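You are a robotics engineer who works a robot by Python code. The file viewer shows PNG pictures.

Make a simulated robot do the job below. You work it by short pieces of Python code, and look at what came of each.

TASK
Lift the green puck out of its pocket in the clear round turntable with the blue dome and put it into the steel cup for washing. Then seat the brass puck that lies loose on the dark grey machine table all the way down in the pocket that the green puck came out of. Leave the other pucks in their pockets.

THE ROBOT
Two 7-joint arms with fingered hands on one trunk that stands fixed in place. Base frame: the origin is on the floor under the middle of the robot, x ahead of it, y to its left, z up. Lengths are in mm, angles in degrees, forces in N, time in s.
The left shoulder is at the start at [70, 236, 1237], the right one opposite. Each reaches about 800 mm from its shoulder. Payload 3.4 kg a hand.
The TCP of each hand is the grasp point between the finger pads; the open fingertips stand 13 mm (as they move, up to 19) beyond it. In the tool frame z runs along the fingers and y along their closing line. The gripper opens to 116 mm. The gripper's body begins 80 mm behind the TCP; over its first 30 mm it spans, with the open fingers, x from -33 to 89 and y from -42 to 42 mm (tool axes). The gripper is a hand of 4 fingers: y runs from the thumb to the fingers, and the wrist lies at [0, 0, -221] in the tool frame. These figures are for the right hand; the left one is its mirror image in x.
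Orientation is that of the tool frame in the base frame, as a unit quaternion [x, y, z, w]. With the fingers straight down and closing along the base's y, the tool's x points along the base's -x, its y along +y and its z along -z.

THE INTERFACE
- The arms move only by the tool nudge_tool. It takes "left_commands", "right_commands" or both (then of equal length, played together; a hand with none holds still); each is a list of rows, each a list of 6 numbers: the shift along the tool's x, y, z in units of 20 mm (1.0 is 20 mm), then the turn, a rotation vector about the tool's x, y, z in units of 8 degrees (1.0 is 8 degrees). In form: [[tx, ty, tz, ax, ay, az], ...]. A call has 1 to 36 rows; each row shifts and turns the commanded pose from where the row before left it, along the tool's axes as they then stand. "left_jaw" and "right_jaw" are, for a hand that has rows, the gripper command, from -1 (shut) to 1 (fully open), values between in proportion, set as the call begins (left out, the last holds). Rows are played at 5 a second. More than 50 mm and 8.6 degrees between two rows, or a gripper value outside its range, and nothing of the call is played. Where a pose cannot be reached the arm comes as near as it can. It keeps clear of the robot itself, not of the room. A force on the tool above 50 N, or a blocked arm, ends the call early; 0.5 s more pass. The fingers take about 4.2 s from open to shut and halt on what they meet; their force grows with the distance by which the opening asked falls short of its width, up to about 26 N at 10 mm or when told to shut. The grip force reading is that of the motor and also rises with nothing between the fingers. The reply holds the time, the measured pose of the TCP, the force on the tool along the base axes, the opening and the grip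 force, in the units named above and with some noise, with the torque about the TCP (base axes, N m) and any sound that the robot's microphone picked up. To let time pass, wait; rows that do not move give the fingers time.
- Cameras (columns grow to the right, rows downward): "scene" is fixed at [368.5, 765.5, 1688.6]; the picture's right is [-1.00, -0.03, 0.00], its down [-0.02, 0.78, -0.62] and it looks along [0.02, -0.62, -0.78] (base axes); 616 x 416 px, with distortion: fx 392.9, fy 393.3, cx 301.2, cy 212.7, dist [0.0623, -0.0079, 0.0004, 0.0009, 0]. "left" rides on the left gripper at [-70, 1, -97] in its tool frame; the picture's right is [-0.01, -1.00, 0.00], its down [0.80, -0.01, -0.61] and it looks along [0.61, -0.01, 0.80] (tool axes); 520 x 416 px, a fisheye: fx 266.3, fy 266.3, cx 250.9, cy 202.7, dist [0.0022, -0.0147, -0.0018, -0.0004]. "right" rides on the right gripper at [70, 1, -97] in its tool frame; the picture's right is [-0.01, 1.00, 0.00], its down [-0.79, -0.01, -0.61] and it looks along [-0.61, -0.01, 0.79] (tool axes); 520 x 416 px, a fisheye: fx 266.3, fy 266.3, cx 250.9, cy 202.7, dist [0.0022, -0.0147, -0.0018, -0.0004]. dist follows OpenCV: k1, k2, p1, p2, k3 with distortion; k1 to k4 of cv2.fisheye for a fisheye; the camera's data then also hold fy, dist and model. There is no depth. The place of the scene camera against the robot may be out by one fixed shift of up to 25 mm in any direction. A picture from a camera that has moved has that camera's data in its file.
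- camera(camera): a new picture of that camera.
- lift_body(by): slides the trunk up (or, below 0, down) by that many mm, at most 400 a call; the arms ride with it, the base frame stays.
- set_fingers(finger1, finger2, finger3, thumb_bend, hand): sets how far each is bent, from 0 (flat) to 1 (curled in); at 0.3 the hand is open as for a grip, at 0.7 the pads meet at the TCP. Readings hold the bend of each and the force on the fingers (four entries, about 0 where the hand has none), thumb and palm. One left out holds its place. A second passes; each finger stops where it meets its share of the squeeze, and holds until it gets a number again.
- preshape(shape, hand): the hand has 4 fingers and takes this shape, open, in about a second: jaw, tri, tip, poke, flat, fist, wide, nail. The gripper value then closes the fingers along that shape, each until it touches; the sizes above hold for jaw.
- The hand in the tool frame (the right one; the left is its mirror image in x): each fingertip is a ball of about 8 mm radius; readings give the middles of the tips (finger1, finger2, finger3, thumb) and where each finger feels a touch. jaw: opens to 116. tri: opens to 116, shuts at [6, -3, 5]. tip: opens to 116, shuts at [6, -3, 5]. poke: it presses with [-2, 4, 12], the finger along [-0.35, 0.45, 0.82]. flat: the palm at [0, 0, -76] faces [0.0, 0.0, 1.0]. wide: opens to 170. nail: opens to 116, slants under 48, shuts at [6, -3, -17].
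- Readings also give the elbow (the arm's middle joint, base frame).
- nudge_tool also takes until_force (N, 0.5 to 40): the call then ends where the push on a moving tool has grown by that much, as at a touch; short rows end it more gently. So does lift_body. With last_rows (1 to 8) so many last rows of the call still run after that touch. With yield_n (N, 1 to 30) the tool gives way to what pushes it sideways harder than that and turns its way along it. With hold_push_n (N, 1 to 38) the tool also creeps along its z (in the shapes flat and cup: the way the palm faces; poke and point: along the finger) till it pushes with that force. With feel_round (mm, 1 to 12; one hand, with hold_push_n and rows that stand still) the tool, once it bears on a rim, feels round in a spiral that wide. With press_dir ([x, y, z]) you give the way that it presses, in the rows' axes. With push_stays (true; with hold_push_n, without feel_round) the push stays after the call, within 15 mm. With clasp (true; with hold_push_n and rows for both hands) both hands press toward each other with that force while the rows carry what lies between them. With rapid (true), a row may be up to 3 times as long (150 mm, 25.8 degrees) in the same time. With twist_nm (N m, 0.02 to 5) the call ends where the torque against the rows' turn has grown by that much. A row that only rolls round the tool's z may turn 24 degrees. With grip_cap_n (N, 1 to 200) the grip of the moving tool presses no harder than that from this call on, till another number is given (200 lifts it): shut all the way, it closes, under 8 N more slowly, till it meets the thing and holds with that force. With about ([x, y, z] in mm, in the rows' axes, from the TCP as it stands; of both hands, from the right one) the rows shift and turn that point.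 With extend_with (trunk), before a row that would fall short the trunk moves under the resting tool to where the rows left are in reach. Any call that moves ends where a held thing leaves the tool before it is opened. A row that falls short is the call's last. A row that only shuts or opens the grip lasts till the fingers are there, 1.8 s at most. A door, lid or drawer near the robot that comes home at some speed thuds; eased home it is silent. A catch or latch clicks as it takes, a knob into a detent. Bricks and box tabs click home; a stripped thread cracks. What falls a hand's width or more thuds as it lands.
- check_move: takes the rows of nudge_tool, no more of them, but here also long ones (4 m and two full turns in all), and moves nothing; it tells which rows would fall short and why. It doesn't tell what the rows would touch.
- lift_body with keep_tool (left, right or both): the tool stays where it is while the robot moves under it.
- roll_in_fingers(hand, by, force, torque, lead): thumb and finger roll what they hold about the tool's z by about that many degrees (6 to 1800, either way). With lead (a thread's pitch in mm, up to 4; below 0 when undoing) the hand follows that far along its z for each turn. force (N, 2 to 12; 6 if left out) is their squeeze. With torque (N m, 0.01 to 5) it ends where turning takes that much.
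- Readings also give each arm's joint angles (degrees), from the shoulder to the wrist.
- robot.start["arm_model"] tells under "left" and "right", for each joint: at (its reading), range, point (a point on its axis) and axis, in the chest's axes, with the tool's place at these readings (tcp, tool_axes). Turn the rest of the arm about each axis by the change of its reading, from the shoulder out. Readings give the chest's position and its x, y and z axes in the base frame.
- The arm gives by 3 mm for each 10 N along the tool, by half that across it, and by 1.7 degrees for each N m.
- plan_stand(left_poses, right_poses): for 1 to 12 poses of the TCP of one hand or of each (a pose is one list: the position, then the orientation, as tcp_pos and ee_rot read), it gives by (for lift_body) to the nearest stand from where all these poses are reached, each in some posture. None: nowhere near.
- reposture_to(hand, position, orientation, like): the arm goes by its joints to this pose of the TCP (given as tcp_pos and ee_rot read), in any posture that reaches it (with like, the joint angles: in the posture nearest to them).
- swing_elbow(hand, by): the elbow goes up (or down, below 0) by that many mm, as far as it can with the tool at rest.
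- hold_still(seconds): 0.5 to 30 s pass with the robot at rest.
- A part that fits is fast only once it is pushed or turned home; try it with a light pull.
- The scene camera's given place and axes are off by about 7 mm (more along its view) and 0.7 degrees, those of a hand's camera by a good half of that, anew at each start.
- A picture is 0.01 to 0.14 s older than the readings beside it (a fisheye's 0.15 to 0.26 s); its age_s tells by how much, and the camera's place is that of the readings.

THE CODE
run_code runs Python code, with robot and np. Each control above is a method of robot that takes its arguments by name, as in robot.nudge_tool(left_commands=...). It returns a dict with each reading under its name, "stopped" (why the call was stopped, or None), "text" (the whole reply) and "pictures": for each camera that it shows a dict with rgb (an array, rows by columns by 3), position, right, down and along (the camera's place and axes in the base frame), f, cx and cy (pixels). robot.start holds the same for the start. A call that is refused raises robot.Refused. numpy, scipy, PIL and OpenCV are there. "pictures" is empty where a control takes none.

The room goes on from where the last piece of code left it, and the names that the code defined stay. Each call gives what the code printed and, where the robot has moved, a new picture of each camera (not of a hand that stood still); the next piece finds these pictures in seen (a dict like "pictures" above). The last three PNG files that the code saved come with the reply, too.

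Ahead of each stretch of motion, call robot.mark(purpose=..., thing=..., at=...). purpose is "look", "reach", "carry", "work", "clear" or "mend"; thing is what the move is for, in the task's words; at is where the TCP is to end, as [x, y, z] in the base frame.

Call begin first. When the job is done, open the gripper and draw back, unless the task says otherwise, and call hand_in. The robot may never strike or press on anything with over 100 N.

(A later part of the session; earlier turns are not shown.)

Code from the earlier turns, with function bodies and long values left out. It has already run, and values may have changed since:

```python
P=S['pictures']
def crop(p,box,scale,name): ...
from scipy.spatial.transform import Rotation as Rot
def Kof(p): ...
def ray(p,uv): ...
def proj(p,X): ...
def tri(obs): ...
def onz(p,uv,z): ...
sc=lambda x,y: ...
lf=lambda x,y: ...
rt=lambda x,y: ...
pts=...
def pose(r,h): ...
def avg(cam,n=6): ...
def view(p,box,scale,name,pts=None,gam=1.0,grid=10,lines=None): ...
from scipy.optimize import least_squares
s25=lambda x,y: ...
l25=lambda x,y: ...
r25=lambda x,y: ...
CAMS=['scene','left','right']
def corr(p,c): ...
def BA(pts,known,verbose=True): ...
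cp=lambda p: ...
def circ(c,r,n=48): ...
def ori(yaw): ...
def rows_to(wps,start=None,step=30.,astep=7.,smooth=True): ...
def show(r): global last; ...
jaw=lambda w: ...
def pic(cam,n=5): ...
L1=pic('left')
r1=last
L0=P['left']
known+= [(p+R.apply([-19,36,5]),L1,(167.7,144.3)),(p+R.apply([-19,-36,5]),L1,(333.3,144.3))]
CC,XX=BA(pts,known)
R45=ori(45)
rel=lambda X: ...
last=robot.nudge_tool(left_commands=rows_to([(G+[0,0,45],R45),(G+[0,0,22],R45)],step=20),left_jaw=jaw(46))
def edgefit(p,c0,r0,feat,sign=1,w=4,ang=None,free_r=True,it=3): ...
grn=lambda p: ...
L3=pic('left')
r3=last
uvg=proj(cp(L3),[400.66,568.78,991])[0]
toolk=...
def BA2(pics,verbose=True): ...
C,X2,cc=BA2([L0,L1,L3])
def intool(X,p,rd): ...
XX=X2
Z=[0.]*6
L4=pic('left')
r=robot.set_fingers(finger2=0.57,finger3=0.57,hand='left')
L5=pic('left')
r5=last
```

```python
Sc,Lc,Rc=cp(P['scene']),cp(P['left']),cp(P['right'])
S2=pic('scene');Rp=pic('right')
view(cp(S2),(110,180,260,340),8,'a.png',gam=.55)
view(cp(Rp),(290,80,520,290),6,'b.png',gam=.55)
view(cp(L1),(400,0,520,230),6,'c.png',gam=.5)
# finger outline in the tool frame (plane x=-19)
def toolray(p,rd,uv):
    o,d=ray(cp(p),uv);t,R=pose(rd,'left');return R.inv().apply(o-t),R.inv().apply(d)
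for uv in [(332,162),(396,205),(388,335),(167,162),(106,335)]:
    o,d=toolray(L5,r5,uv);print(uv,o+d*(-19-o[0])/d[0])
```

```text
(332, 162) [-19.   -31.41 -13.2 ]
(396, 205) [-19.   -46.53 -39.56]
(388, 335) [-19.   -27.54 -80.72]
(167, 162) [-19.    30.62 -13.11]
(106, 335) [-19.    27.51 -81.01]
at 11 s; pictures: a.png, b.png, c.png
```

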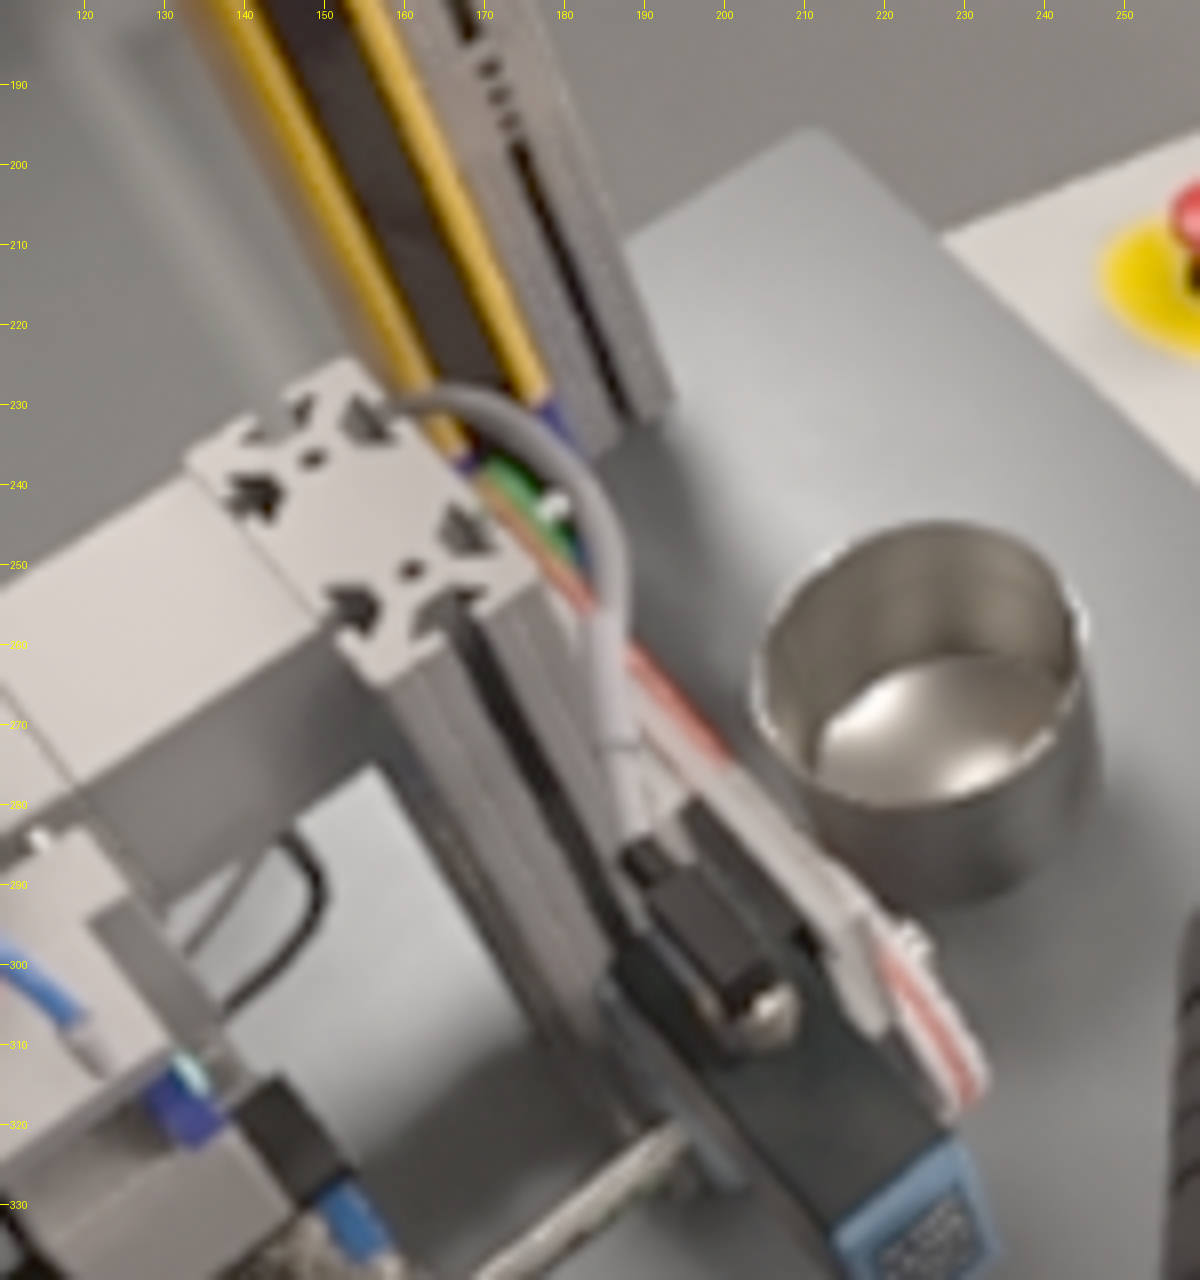

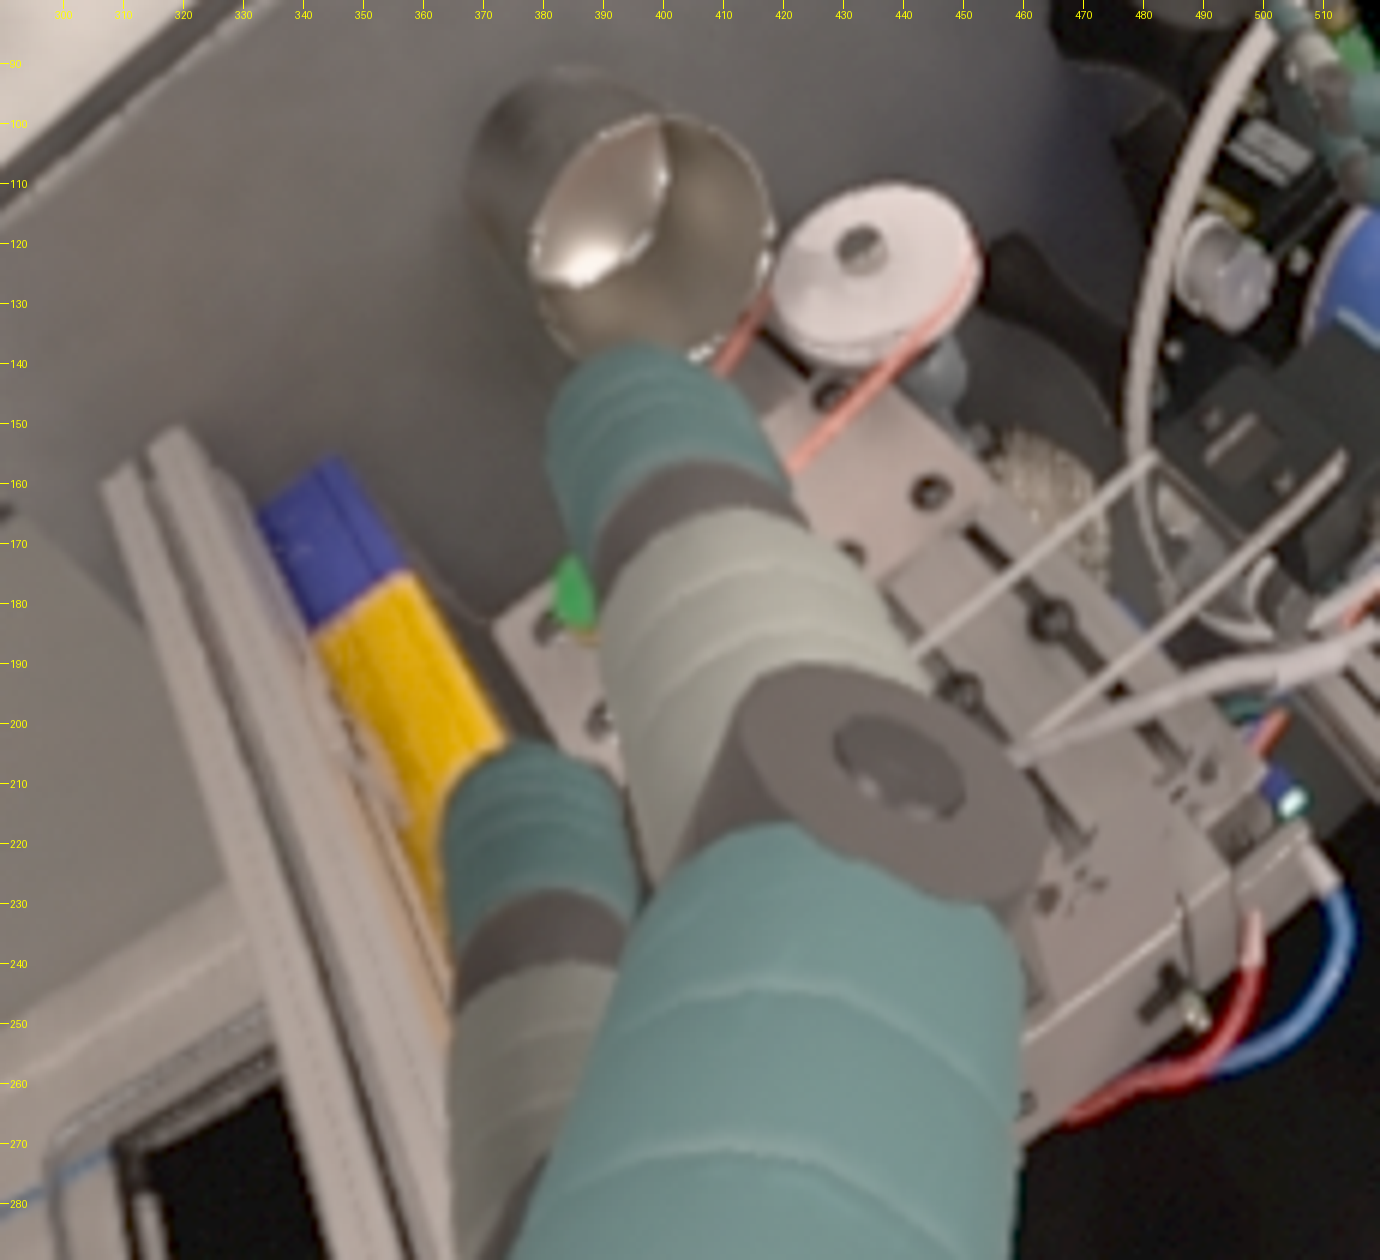

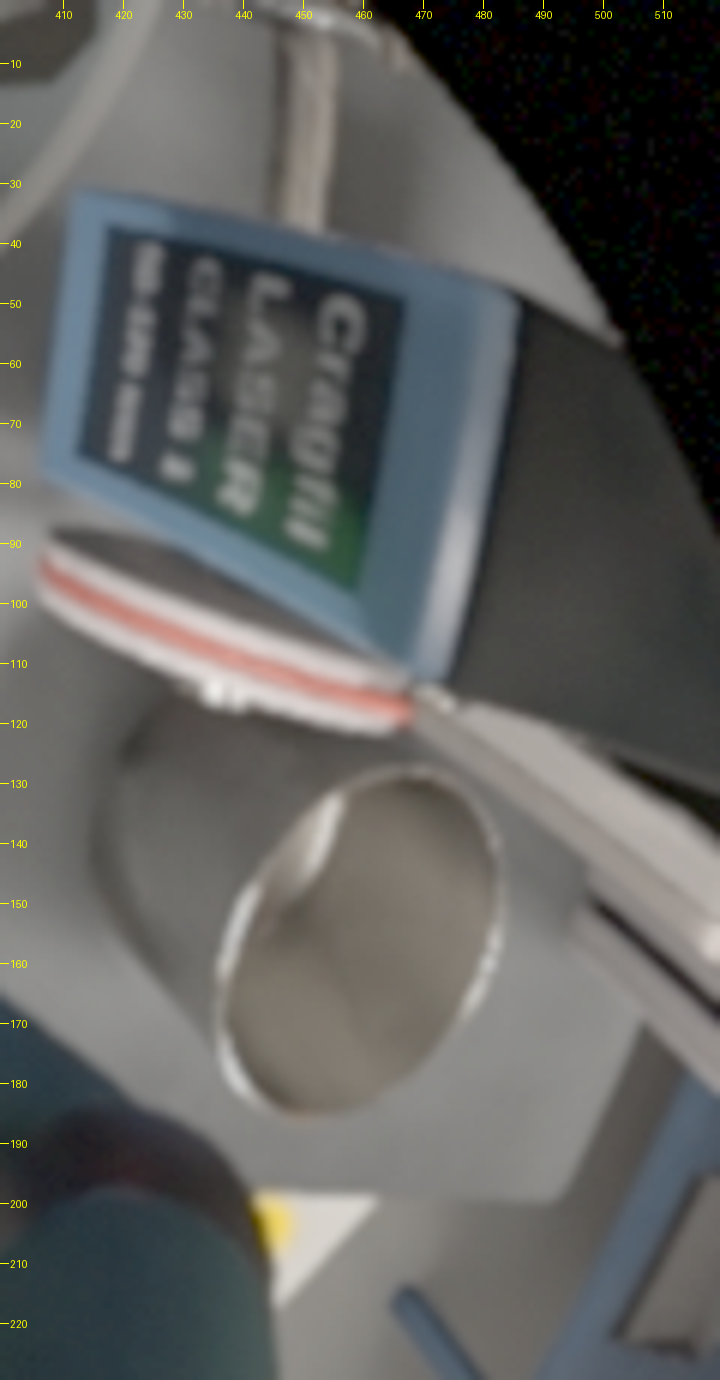

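```python
Sc,Rc=cp(S2),cp(Rp);c=XX['cup rim']
nt=lambda X:np.array([((X[0]-c[0])+(X[1]-c[1]))*.7071,((X[0]-c[0])-(X[1]-c[1]))*.7071,X[2]])
def trl(nm,obs):
    X,e=tri(obs);print(nm,X,'n,t,z',nt(X),e);return X
trl('gantry hole1',[(Sc,(161,250.7)),(Rc,(486.5,211))])
trl('gantry hole2',[(Sc,(148.5,236.8)),(Rc,(468,226.5))])
trl('gantry corner',[(Sc,(177.5,251.5)),(Rc,(492,200))])
trl('gantry corner b',[(Sc,(157,265)),(Rc,(500.5,208))])
trl('green pulley',[(Sc,(175,242)),(Rc,(388,176))])
trl('curtain post base',[(Sc,(194,229.5)),(Rc,(319.5,150.5))])
trl('bracket top end',[(Sc,(217,294)),(Rc,(513,156))])
trl('bracket low end',[(Sc,(219,308)),(Rc,(481.5,155.5)),(cp(L1),(470,116))])
trl('cable tie',[(Sc,(187,272.5)),(Rc,(502.5,191))])
trl('cable end',[(Sc,(160,230)),(Rc,(459,205))])
# cable: match along curves
cs=np.array([(158,231),(166,228.5),(173,230),(180,236),(185,243),(186.5,252),(186.5,262),(187,272),(189,283)]);cr=np.array([(459,205.5),(470,201),(480,197),(490,193.5),(502,191),(512,188.5),(519,185)])
dens=lambda a:np.stack([np.interp(np.linspace(0,len(a)-1,100),np.arange(len(a)),a[:,k]) for k in (0,1)],1)
for u in cr:
    o=[tri([(Sc,s_),(Rc,u)]) for s_ in dens(cs)];i=np.argmin([x[1][0] for x in o]);print('cable',u,dens(cs)[i],nt(o[i][0]),o[i][1])
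bs=np.array([(217,294),(186,260),(176,250)])
for u in [(513,156),(490,177),(460,203)]:
    o=[tri([(Sc,s_),(Rc,u)]) for s_ in dens(bs)];i=np.argmin([x[1][0] for x in o]);print('brk',u,dens(bs)[i],nt(o[i][0]),o[i][1])
for k in ['hub','laser c3','laser c1','green top','post top','sensor end','brass top']: print(k,nt(XX[k]))
```

```text
gantry hole1 [ 595.69  408.43 1133.01] n,t,z [ 112.32  -31.39 1133.01] [0.53 0.53]
gantry hole2 [ 626.02  379.42 1131.48] n,t,z [ 113.25   10.56 1131.48] [1.54 1.54]
gantry corner [ 571.21  408.11 1132.33] n,t,z [  94.78  -48.48 1132.33] [1.62 1.62]
gantry corner b [ 588.92  440.4  1139.7 ] n,t,z [ 130.13  -58.79 1139.7 ] [3.88 3.88]
green pulley [638.57 286.89 973.54] n,t,z [ 56.69  84.87 973.54] [2.23 2.23]
curtain post base [645.45 172.81 860.27] n,t,z [-19.1  170.39 860.27] [0.98 0.98]
bracket top end [ 502.72  467.08 1100.31] n,t,z [  88.05 -138.61 1100.31] [1.58 1.58]
bracket low end [ 522.72  452.04 1032.79] n,t,z [  91.55 -113.83 1032.79] [14.3  19.72  8.39]
cable tie [ 554.64  440.53 1123.72] n,t,z [ 105.99  -83.12 1123.72] [5.34 5.34]
cable end [ 608.6   356.5  1112.22] n,t,z [  84.73   14.45 1112.22] [8.2 8.2]
cable [459.  205.5] [170.88 229.55] [  74.18   10.52 1113.35] [0.09 0.09]
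cable [470. 201.] [176.54 233.03] [  72.73   -8.76 1121.08] [0.04 0.04]
cable [480. 197.] [181.16 237.63] [  73.55  -26.89 1127.04] [0.03 0.03]
cable [490.  193.5] [185.06 243.36] [  76.45  -45.43 1132.74] [0.02 0.02]
cable [502. 191.] [186.5  255.33] [  88.56  -69.87 1137.33] [0.04 0.04]
cable [512.  188.5] [186.89 269.88] [ 103.18  -94.   1138.91] [0.05 0.05]
cable [519. 185.] [189. 283.] [ 113.55 -114.74 1137.88] [0.15 0.15]
brk (513, 156) [215.12 291.94] [  87.33 -136.13 1102.12] [0.27 0.27]
brk (490, 177) [192.58 267.21] [  87.57  -71.36 1100.27] [0.11 0.11]
brk (460, 203) [176. 250.] [  91.24   -5.82 1091.07] [9.77 9.77]
hub [ 51.58 -66.33 930.2 ]
laser c3 [ 102.27 -191.32 1104.36]
laser c1 [ 102.47 -196.87 1055.41]
green top [  86.98 -282.37  991.1 ]
post top [   9.16 -323.52 1018.66]
sensor end [ -17.97 -284.74  979.9 ]
brass top [ -85.63 -205.99  881.74]
at 11 s; pictures: none, as the robot has not moved
```

```python
W=lambda n,t,z:np.array([c[0]+(n+t)*.7071,c[1]+(n-t)*.7071,z])
boxes={'gantry':([90,-52,858],[135,32,1135]),'plate':([85,-140,1030],[92,32,1102]),'cable':([69,-70,1105],[90,18,1142]),'cable2':([85,-150,1100],[130,-60,1145]),'laser':([100,-198,1048],[132,-120,1106]),'belt':([51,-108,885],[70,105,990]),'curtain':([-22,140,858],[70,210,1800]),'post':([-11,-344,858],[30,-303,1020]),'sbracket':([27,-305,965],[34,-264,1004])}
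def hand_spheres(yf=52,yn=22):
    s=[]
    for x,y in [(-19,yn),(19,yf)]:
        k=46.5+(y-22)*.38
        for sg in (1,-1):
            for a in np.linspace(0,1,5): s.append([x,sg*(y+(k-y)*a),5-45*a,8+3*a]);s.append([x,sg*(k+(27.5-k)*a),-40-41*a,11.5])
    for x in (-18,18):
        for y in (-27,0,27):
            for z in (-92,-115): s.append([x,y,z,17])
    s+=[[-76,0,-105,20],[-55,0,-115,14],[40,0,-100,16],[0,0,-145,40],[0,0,-180,42],[0,0,-221,56],[-19,0,12,19]]
    return np.array(s)
def poses_of(rows,start=None):
    p,R=start if start else pose(last,'left');out=[]
    for r in rows:
        r=np.array(r);p=p+R.apply(r[:3]*20);R=R*Rot.from_rotvec(np.radians(r[3:]*8));out.append((p,R))
    return out
def clear(rows,start=None,**k):
    H=hand_spheres(**k);m={}
    for i,(p,R) in enumerate(poses_of(rows,start)):
        X=p+R.apply(H[:,:3]);N=np.array([nt(x) for x in X])
        D={nm:(np.linalg.norm(np.maximum(0,np.maximum(np.array(a)-N,N-np.array(b_))),axis=1)-H[:,3]).min() for nm,(a,b_) in boxes.items()}
        D['tube']=(np.linalg.norm(X[:,:2]-[300,660],axis=1)-26-H[:,3]).min()
        D['block']=(np.linalg.norm(np.maximum(0,np.maximum(np.array([266,628,900])-X,X-np.array([333,694,1027]))),axis=1)-H[:,3]).min()
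        D['cup']=(np.hypot(np.linalg.norm(X[:,:2]-c[:2],axis=1)-43.5,np.maximum(0,X[:,2]-c[2]))-1-H[:,3]).min()
        for nm,d in D.items():
            if nm not in m or d<m[nm][0]: m[nm]=(round(float(d),1),i)
    return m
Rc10=ori(10);Cp=c+Rc10.apply([19,0,0]);Cp[2]=968
p=pose(last,'left')[0];print(nt(p),nt(Cp))
lift=[[0,0,-.2,0,0,0],[0,0,-.4,0,0,0],[0,0,-.6,0,0,0]]
st=poses_of(lift)[-1]
rows=lift+rows_to([([p[0],p[1],1048],R45),(W(5,-235,1048),ori(35)),(W(-25,-130,985),ori(10)),(W(-20,-60,970),Rc10),(Cp,Rc10)],start=st,step=26)
print(len(rows),clear(rows));print(robot.check_move(left_commands=rows)['text'])
e=poses_of(rows)[-1]
print(clear(rows_to([(Cp-[0,0,44],Rc10)],start=e),start=e,yn=27))
```

```text
[  66.84 -282.04  990.5 ] [-15.56 -10.9  968.  ]
19 {'gantry': (23.3, 18), 'plate': (12.5, 10), 'cable': (15.0, 13), 'cable2': (6.5, 10), 'laser': (21.9, 9), 'belt': (18.4, 18), 'curtain': (87.3, 18), 'post': (8.0, 0), 'sbracket': (18.5, 6), 'tube': (47.7, 0), 'block': (33.3, 0), 'cup': (14.9, 16)}
every row is in reach
left fingertips at the last pose, as now bent (base frame): [[536.0, 328.0, 965.0], [497.0, 329.0, 966.0], [507.0, 274.0, 967.0], [543.0, 286.0, 964.0]]
{'gantry': (23.3, 0), 'plate': (18.3, 0), 'cable': (28.6, 2), 'cable2': (55.9, 2), 'laser': (107.5, 0), 'belt': (11.7, 1), 'curtain': (87.3, 0), 'post': (222.3, 2), 'sbracket': (184.9, 2), 'tube': (320.5, 2), 'block': (302.0, 2), 'cup': (2.3, 2)}
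at 11 s; pictures: scene
```

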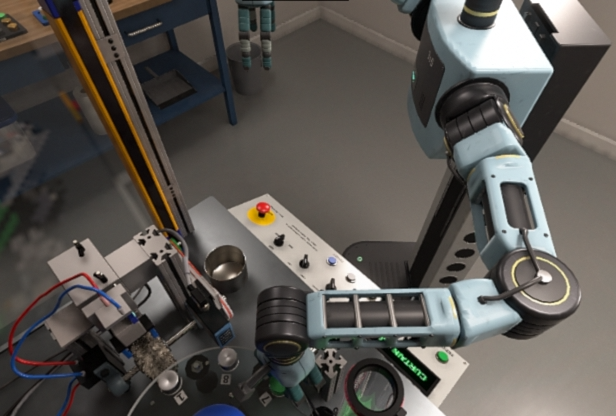

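```python
rows=lift+rows_to([([p[0],p[1],1052],R45),(W(-20,-240,1050),ori(32)),(W(-45,-140,992),ori(10)),(W(-35,-60,974),Rc10),(Cp,Rc10)],start=st,step=26)
print(len(rows),clear(rows,yf=29))
robot.mark(purpose='carry',thing='green puck',at=Cp.round(1).tolist())
r=robot.nudge_tool(left_commands=rows);show(r)
if r['stopped'] is None:
    r=robot.set_fingers(finger2=0.38,finger3=0.38,hand='left');show(r)
L6=pic('left');r6=last
view(cp(L6),(100,10,400,280),4.5,'a.png',gam=.6,grid=20,lines=[circ(c,44),circ(c-[0,0,66],42)])
```

```text
20 {'gantry': (23.3, 19), 'plate': (18.3, 19), 'cable': (20.7, 18), 'cable2': (29.5, 10), 'laser': (28.4, 2), 'belt': (18.4, 19), 'curtain': (87.3, 19), 'post': (8.0, 0), 'sbracket': (7.1, 1), 'tube': (52.5, 0), 'block': (33.3, 0), 'cup': (16.6, 17)}
t 15.5 stopped None pos [521.3 304.  968.4] rpy [-0.01 -0.11  9.87]
   left_force [-0.4, -0.4, -0.1]
   left_wrist_torque [-0.02, 0.03, 0.01]
   left_width 28.1
   left_gripper_force 4.9
   left_shape fingers
   left_bend [0.61, 0.57, 0.56, 0.6]
   left_finger forces [4.5, 0.0, 0.0, 0.0, 4.6, 0.0]
   left_fingertips [[-19.2, 21.0, 4.2], [18.9, 28.6, 3.3], [19.3, -28.4, 2.0], [-19.8, -21.9, 5.3]]
   left_touch [[-18.8, 15.0, 3.7], None, None, [-19.8, -15.5, 4.9]]
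   left_joint angles [-59.9, 136.6, 37.5, 88.5, -65.0, 62.0, -51.3]
   left_elbow [265.7, 411.4, 1322.3]
   left joints allow a turn about the tool's z of [120.0, -230.0]
   trunk travel left (down, up) [-744.0, 196.0]
   chest position [4.0, 1.6, 1236.5]
t 16.6 stopped None pos [521.6 304.2 968.2] rpy [-0.02 -0.23  9.87]
   left_force [-0.5, 0.3, -0.4]
   left_mean force [-0.19, -0.03, -0.54]
   left_wrist_torque [0.01, -0.01, -0.01]
   left_width 28.1
   left_gripper_force 4.2
   left_shape fingers
   left_bend [0.61, 0.38, 0.39, 0.6]
   left_finger forces [4.4, 0.0, 0.1, 0.0, 4.6, 0.1]
   left_fingertips [[-19.2, 21.0, 4.2], [18.4, 54.3, 4.7], [19.2, -51.7, 4.6], [-19.8, -21.9, 5.3]]
   left_touch [[-19.1, 15.5, 3.3], None, None, [-19.1, -15.7, 5.1]]
   left_joint angles [-59.9, 136.6, 37.5, 88.5, -65.1, 61.9, -51.3]
   left_elbow [265.7, 411.4, 1322.3]
   trunk travel left (down, up) [-744.0, 196.0]
   chest position [4.0, 1.7, 1236.5]
at 17 s; pictures: scene, left, a.png
```

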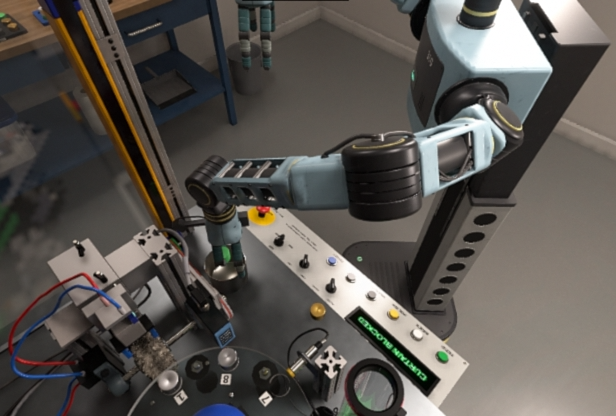

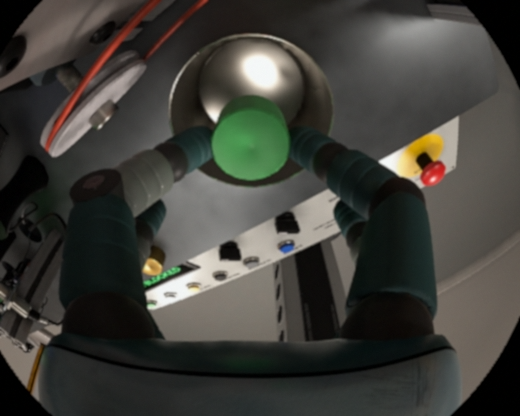

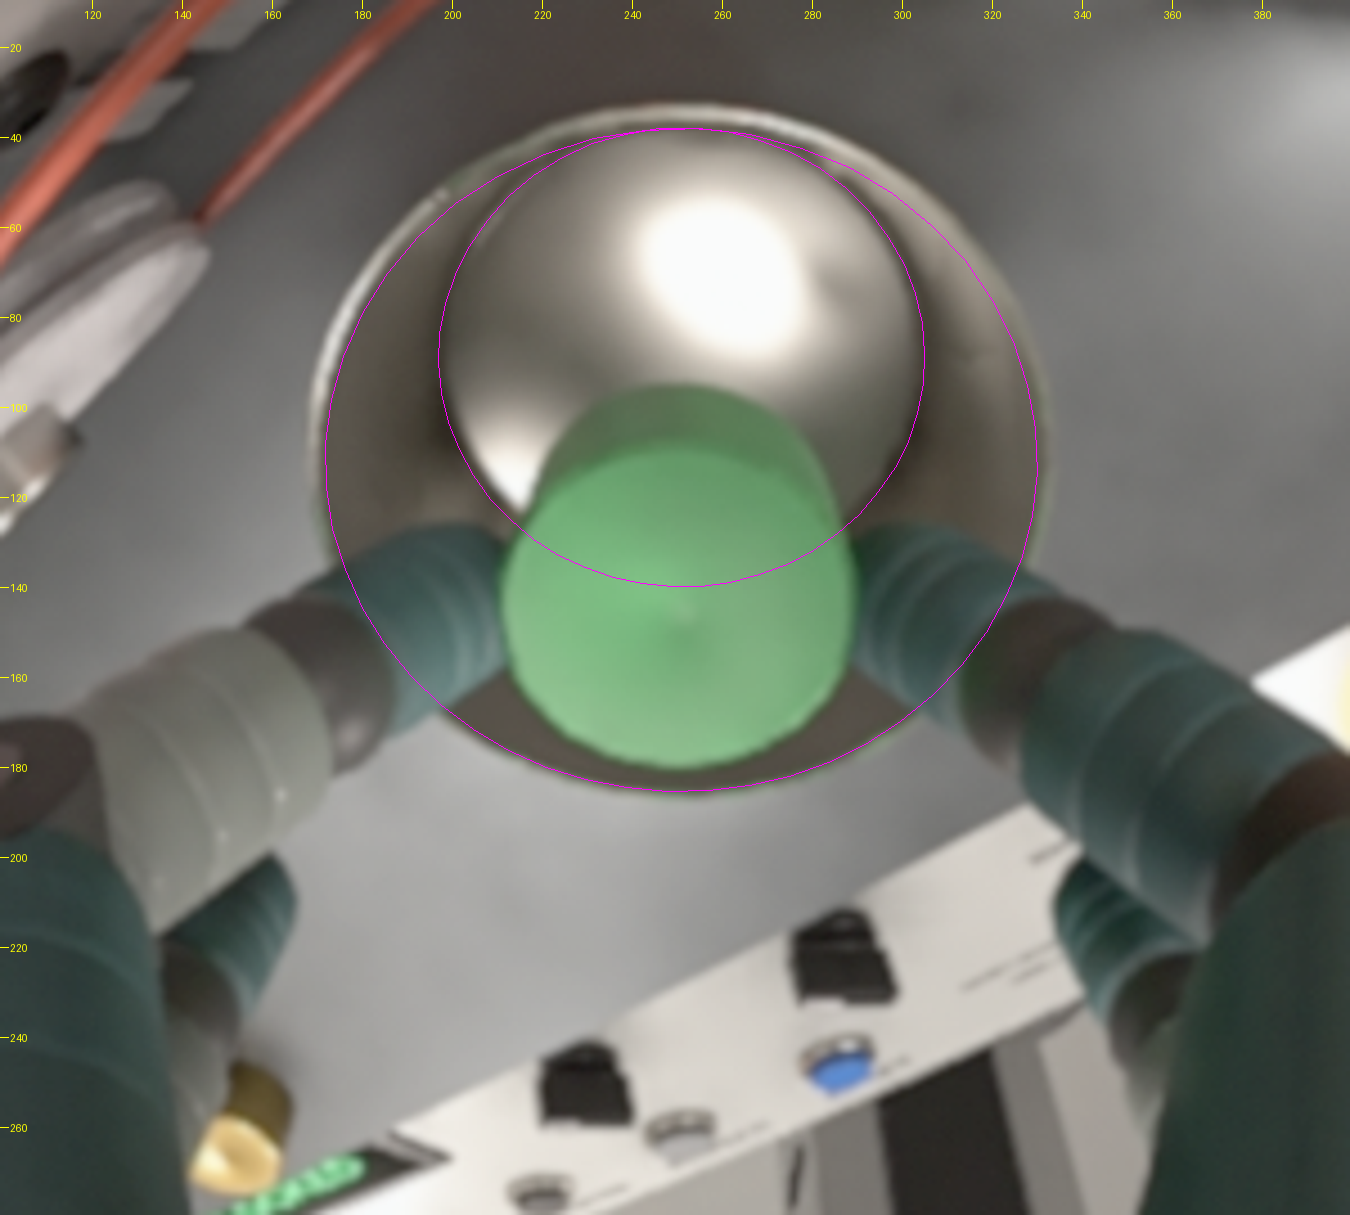

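```python
p,R=pose(last,'left')
robot.mark(purpose='carry',thing='green puck',at=[521.3,304.2,924])
r=robot.nudge_tool(left_commands=rows_to([([521.3,304.2,924],R)],step=12));show(r)
if r['stopped'] is None:
    robot.mark(purpose='clear',thing='green puck',at=[521.3,304.2,924])
    r=robot.set_fingers(finger1=0.57,thumb_bend=0.57,hand='left');show(r)
L7=pic('left');r7=last
view(cp(L7),(100,10,400,280),4.5,'a.png',gam=.6,grid=20)
```

```text
t 18.1 stopped None pos [520.2 304.5 923.8] rpy [-0.01 -0.11  9.87]
   left_force [-0.7, -0.9, 0.1]
   left_wrist_torque [0.04, 0.01, 0.03]
   left_width 28.1
   left_gripper_force 5.0
   left_shape fingers
   left_bend [0.61, 0.38, 0.39, 0.6]
   left_finger forces [4.5, 0.0, 0.0, 0.0, 4.6, 0.0]
   left_fingertips [[-19.2, 21.0, 4.2], [18.4, 54.3, 4.7], [19.2, -53.2, 5.5], [-19.8, -21.9, 5.3]]
   left_touch [[-18.6, 15.2, 3.8], None, None, [-19.2, -16.0, 4.8]]
   left_joint angles [-65.6, 138.4, 36.4, 86.5, -66.1, 56.3, -51.1]
   left_elbow [273.7, 403.7, 1304.6]
   left joints allow a turn about the tool's z of [120.0, -230.0]
   trunk travel left (down, up) [-744.0, 196.0]
   chest position [4.1, 1.7, 1236.5]
t 19.4 stopped None pos [520.3 304.5 924. ] rpy [ 0.09 -0.24  9.87]
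   left_force [0.6, 1.1, 0.0]
   left_mean force [-0.13, -0.38, 1.12]
   left_wrist_torque [-0.04, 0.01, 0.0]
   left_width 39.2
   left_gripper_force 0.4
   left_shape fingers
   left_bend [0.55, 0.38, 0.38, 0.6]
   left_finger forces [0.0, 0.0, 0.0, 0.0, 0.6, 0.1]
   left_fingertips [[-19.1, 30.4, 5.8], [18.7, 54.9, 4.0], [19.2, -53.2, 4.5], [-18.3, -24.0, 4.8]]
   left_touch [None, None, None, [-18.1, -38.8, -5.6]]
   left_joint angles [-65.6, 138.4, 36.3, 86.5, -66.1, 56.3, -51.1]
   left_elbow [273.7, 403.7, 1304.6]
   trunk travel left (down, up) [-744.0, 196.0]
   chest position [3.8, 1.5, 1236.5]
at 19 s; pictures: scene, left, a.png
```

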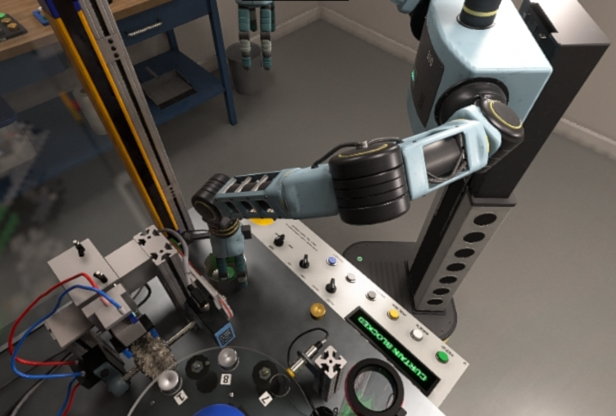

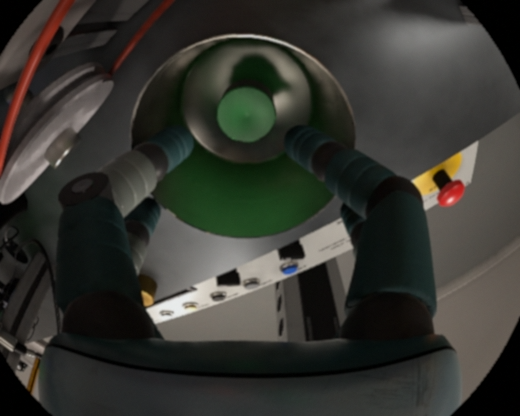

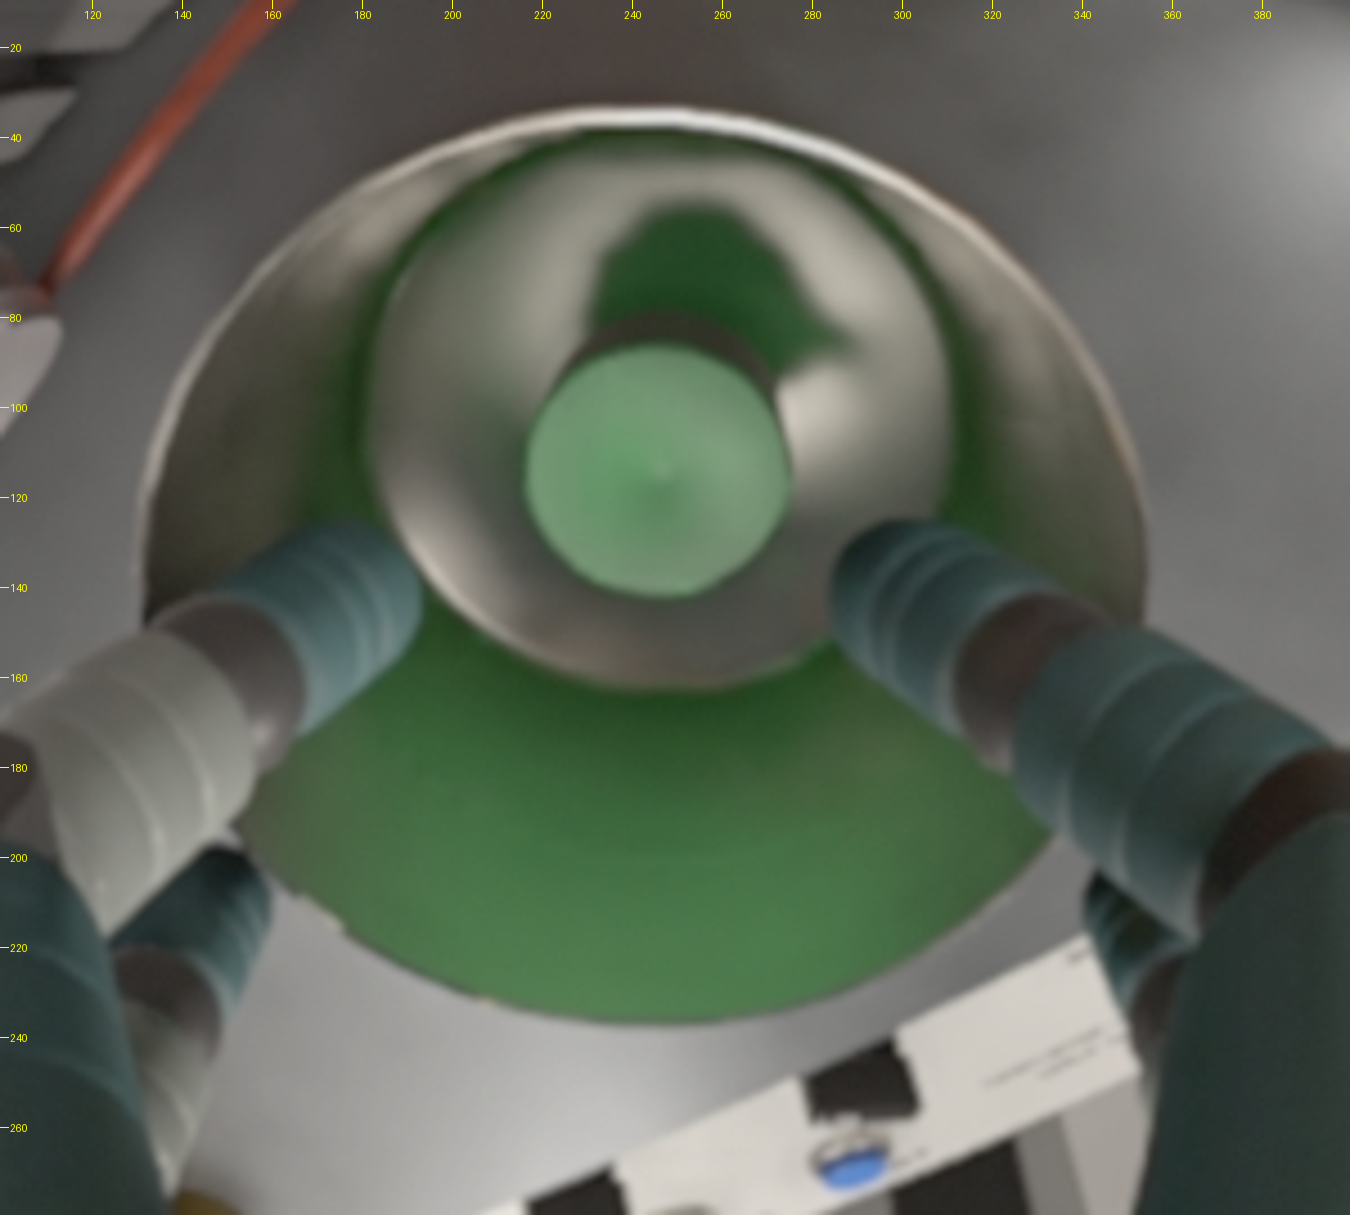

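```python
b=XX['brass top'];p,R=pose(last,'left')
Bp=b+R45.apply([19,0,0]);Bp[2]=918
rows=rows_to([(p+[0,0,50],R),(W(-60,-70,975),ori(15)),(Bp+[12,-5,35],ori(42)),(Bp,R45)],step=26)
print(len(rows),clear(rows,yn=28));print(robot.check_move(left_commands=rows)['text'])
robot.mark(purpose='reach',thing='brass puck',at=Bp.round(1).tolist())
r=robot.nudge_tool(left_commands=rows+[Z]);show(r)
L8=pic('left');r8=last;S3=pic('scene')
view(cp(L8),(150,40,350,240),6,'a.png',gam=.7,lines=[circ(b,16),circ(b-[0,0,24],16)])
view(cp(S3),(195,235,335,416),7,'b.png',gam=.6,lines=[circ(c,44)])
```

```text
13 {'gantry': (22.8, 0), 'plate': (17.8, 0), 'cable': (22.0, 2), 'cable2': (56.1, 0), 'laser': (87.1, 7), 'belt': (10.5, 0), 'curtain': (87.6, 0), 'post': (77.4, 12), 'sbracket': (62.6, 12), 'tube': (193.1, 12), 'block': (179.7, 12), 'cup': (6.4, 0)}
every row is in reach
left fingertips at the last pose, as now bent (base frame): [[314.0, 410.0, 915.0], [267.0, 403.0, 915.0], [343.0, 327.0, 914.0], [354.0, 370.0, 915.0]]
t 20.7 stopped stopped in row 3 (left hand): the held thing left the tool; the commanded pose is now the measured one pos [514.5 306.  958.3] rpy [-0.03 -0.34  9.87]
   left_force [0.5, 0.3, 0.1]
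   left_wrist_torque [-0.02, -0.03, 0.03]
   left_width 42.4
   left_gripper_force 0.1
   left_shape fingers
   left_bend [0.55, 0.38, 0.38, 0.56]
   left_finger forces [0.0, 0.0, 0.0, 0.0, 0.0, 0.1]
   left_fingertips [[-19.0, 30.2, 3.6], [18.7, 54.9, 4.0], [19.2, -53.2, 4.5], [-19.3, -27.7, 4.5]]
   left_joint angles [-60.0, 136.4, 35.9, 90.0, -65.6, 59.7, -50.6]
   left_elbow [265.0, 415.5, 1323.6]
   left joints allow a turn about the tool's z of [120.0, -230.0]
   trunk travel left (down, up) [-744.0, 196.0]
   chest position [3.4, 1.5, 1236.6]
   stopped in row 3 (left hand) the held thing left the tool; the commanded pose is now the measured one
at 21 s; pictures: scene, left, a.png, b.png
```

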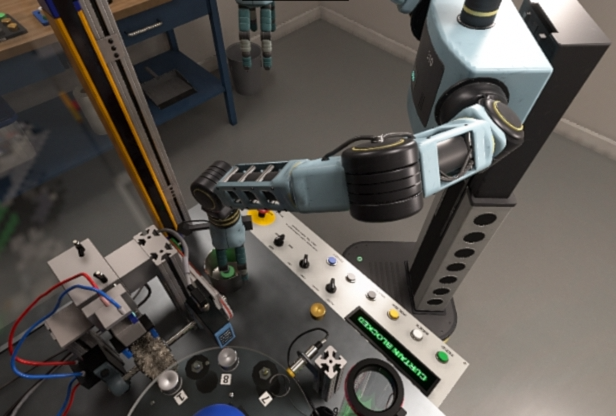

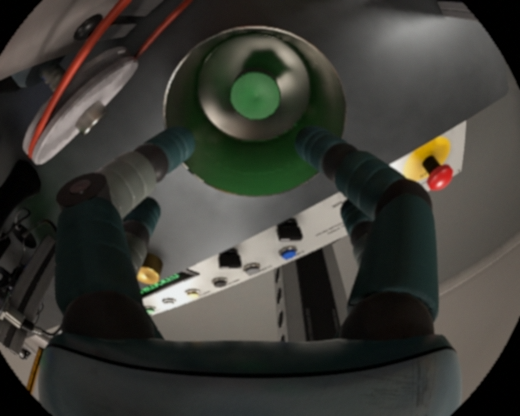

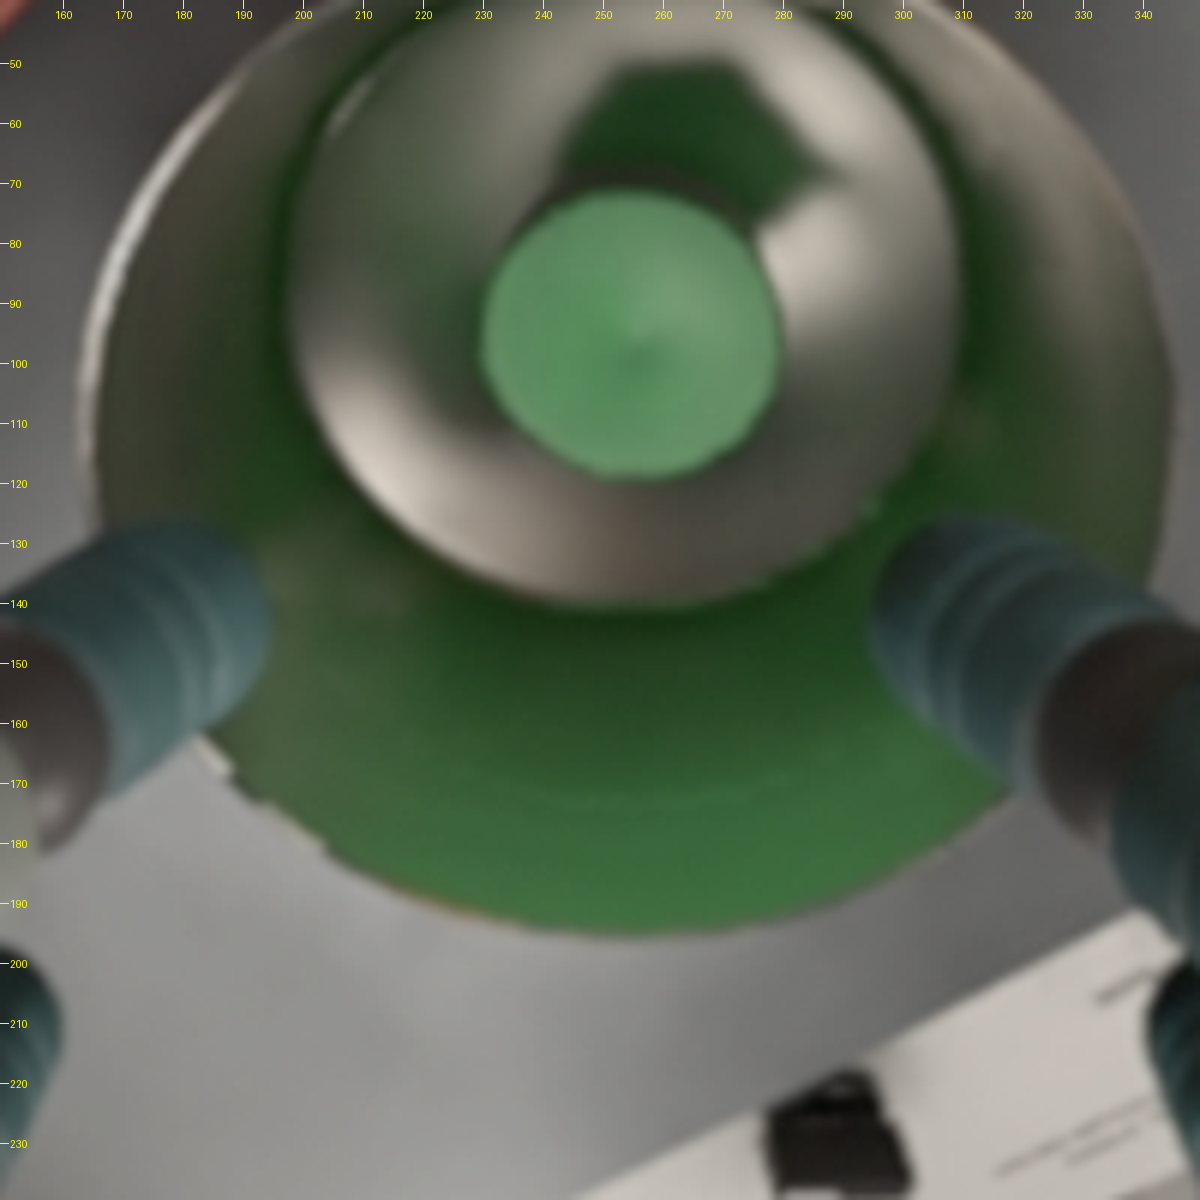

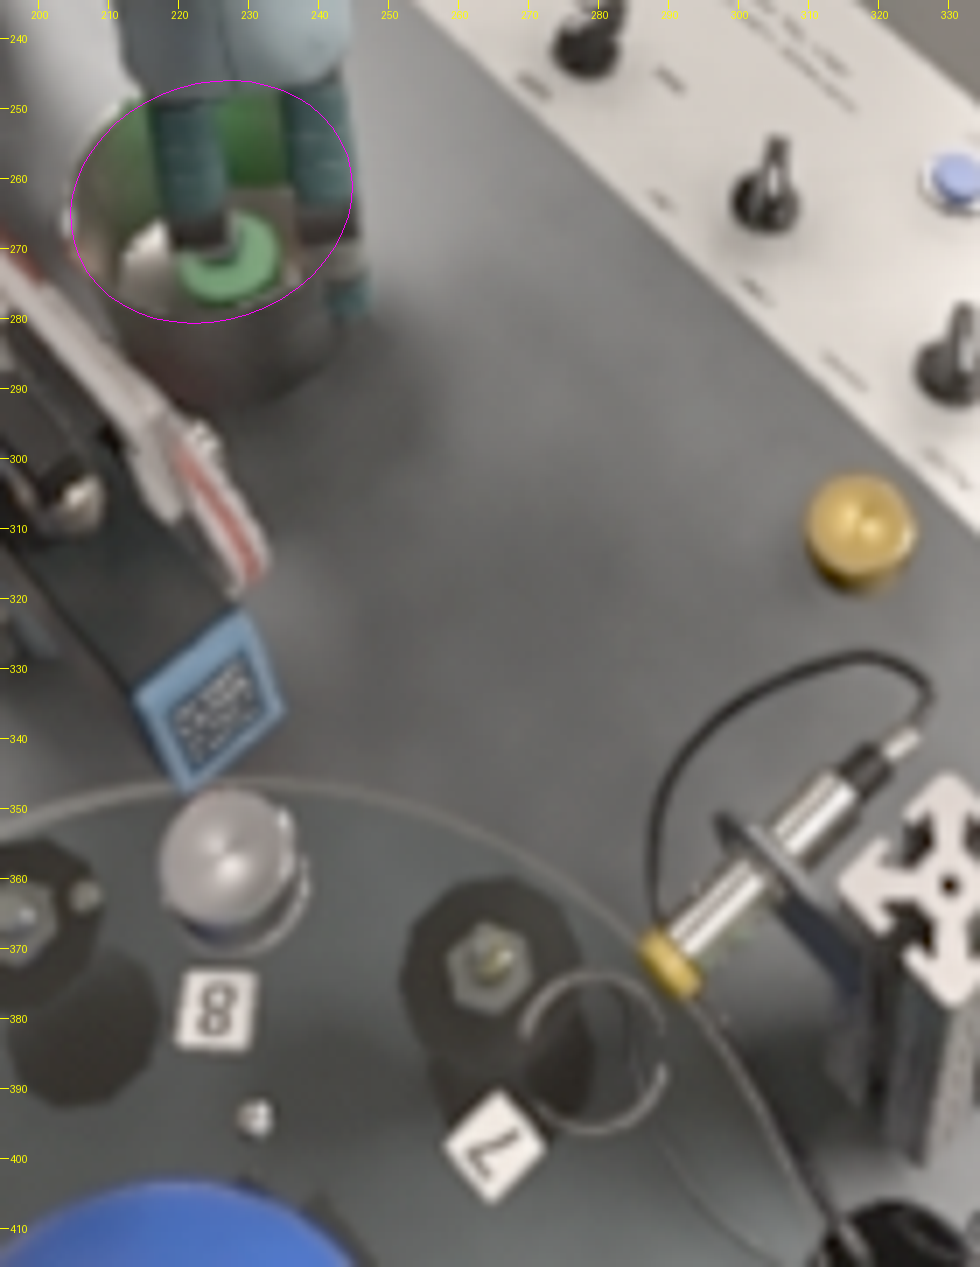

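```python
rows=rows_to([(W(-60,-75,968),ori(17)),(Bp+[14,-6,30],ori(43)),(Bp,R45)],step=26)
print(len(rows),clear(rows,yn=28))
robot.mark(purpose='reach',thing='brass puck',at=Bp.round(1).tolist())
r=robot.nudge_tool(left_commands=rows+[Z]);show(r)
L8=pic('left');r8=last
view(cp(L8),(150,40,350,240),6,'a.png',gam=.7,lines=[circ(b,16),circ(b-[0,0,24],16)])
```

```text
11 {'gantry': (31.5, 0), 'plate': (26.5, 0), 'cable': (30.2, 0), 'cable2': (63.2, 2), 'laser': (85.4, 5), 'belt': (21.8, 0), 'curtain': (102.6, 0), 'post': (77.4, 10), 'sbracket': (62.6, 10), 'tube': (193.1, 10), 'block': (179.7, 10), 'cup': (6.2, 1)}
t 23.8 stopped None pos [320.2 377.9 917.6] rpy [-0.17  0.19 45.18]
   left_force [0.7, 0.4, -0.3]
   left_wrist_torque [0.03, 0.04, 0.02]
   left_width 41.2
   left_gripper_force 0.1
   left_shape fingers
   left_bend [0.56, 0.38, 0.38, 0.56]
   left_finger forces [0.0, 0.0, 0.0, 0.1, 0.1, 0.0]
   left_fingertips [[-19.0, 27.8, 5.2], [18.7, 54.9, 4.0], [18.8, -54.8, 5.2], [-19.6, -28.1, 3.5]]
   left_joint angles [-1.9, 109.3, -27.3, 129.3, -92.5, 55.2, -9.2]
   left_elbow [98.3, 500.8, 1311.7]
   left joints allow a turn about the tool's z of [160.0, -180.0]
   trunk travel left (down, up) [-744.0, 196.0]
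   chest position [2.9, 1.9, 1236.7]
at 24 s; pictures: scene, left, a.png
```

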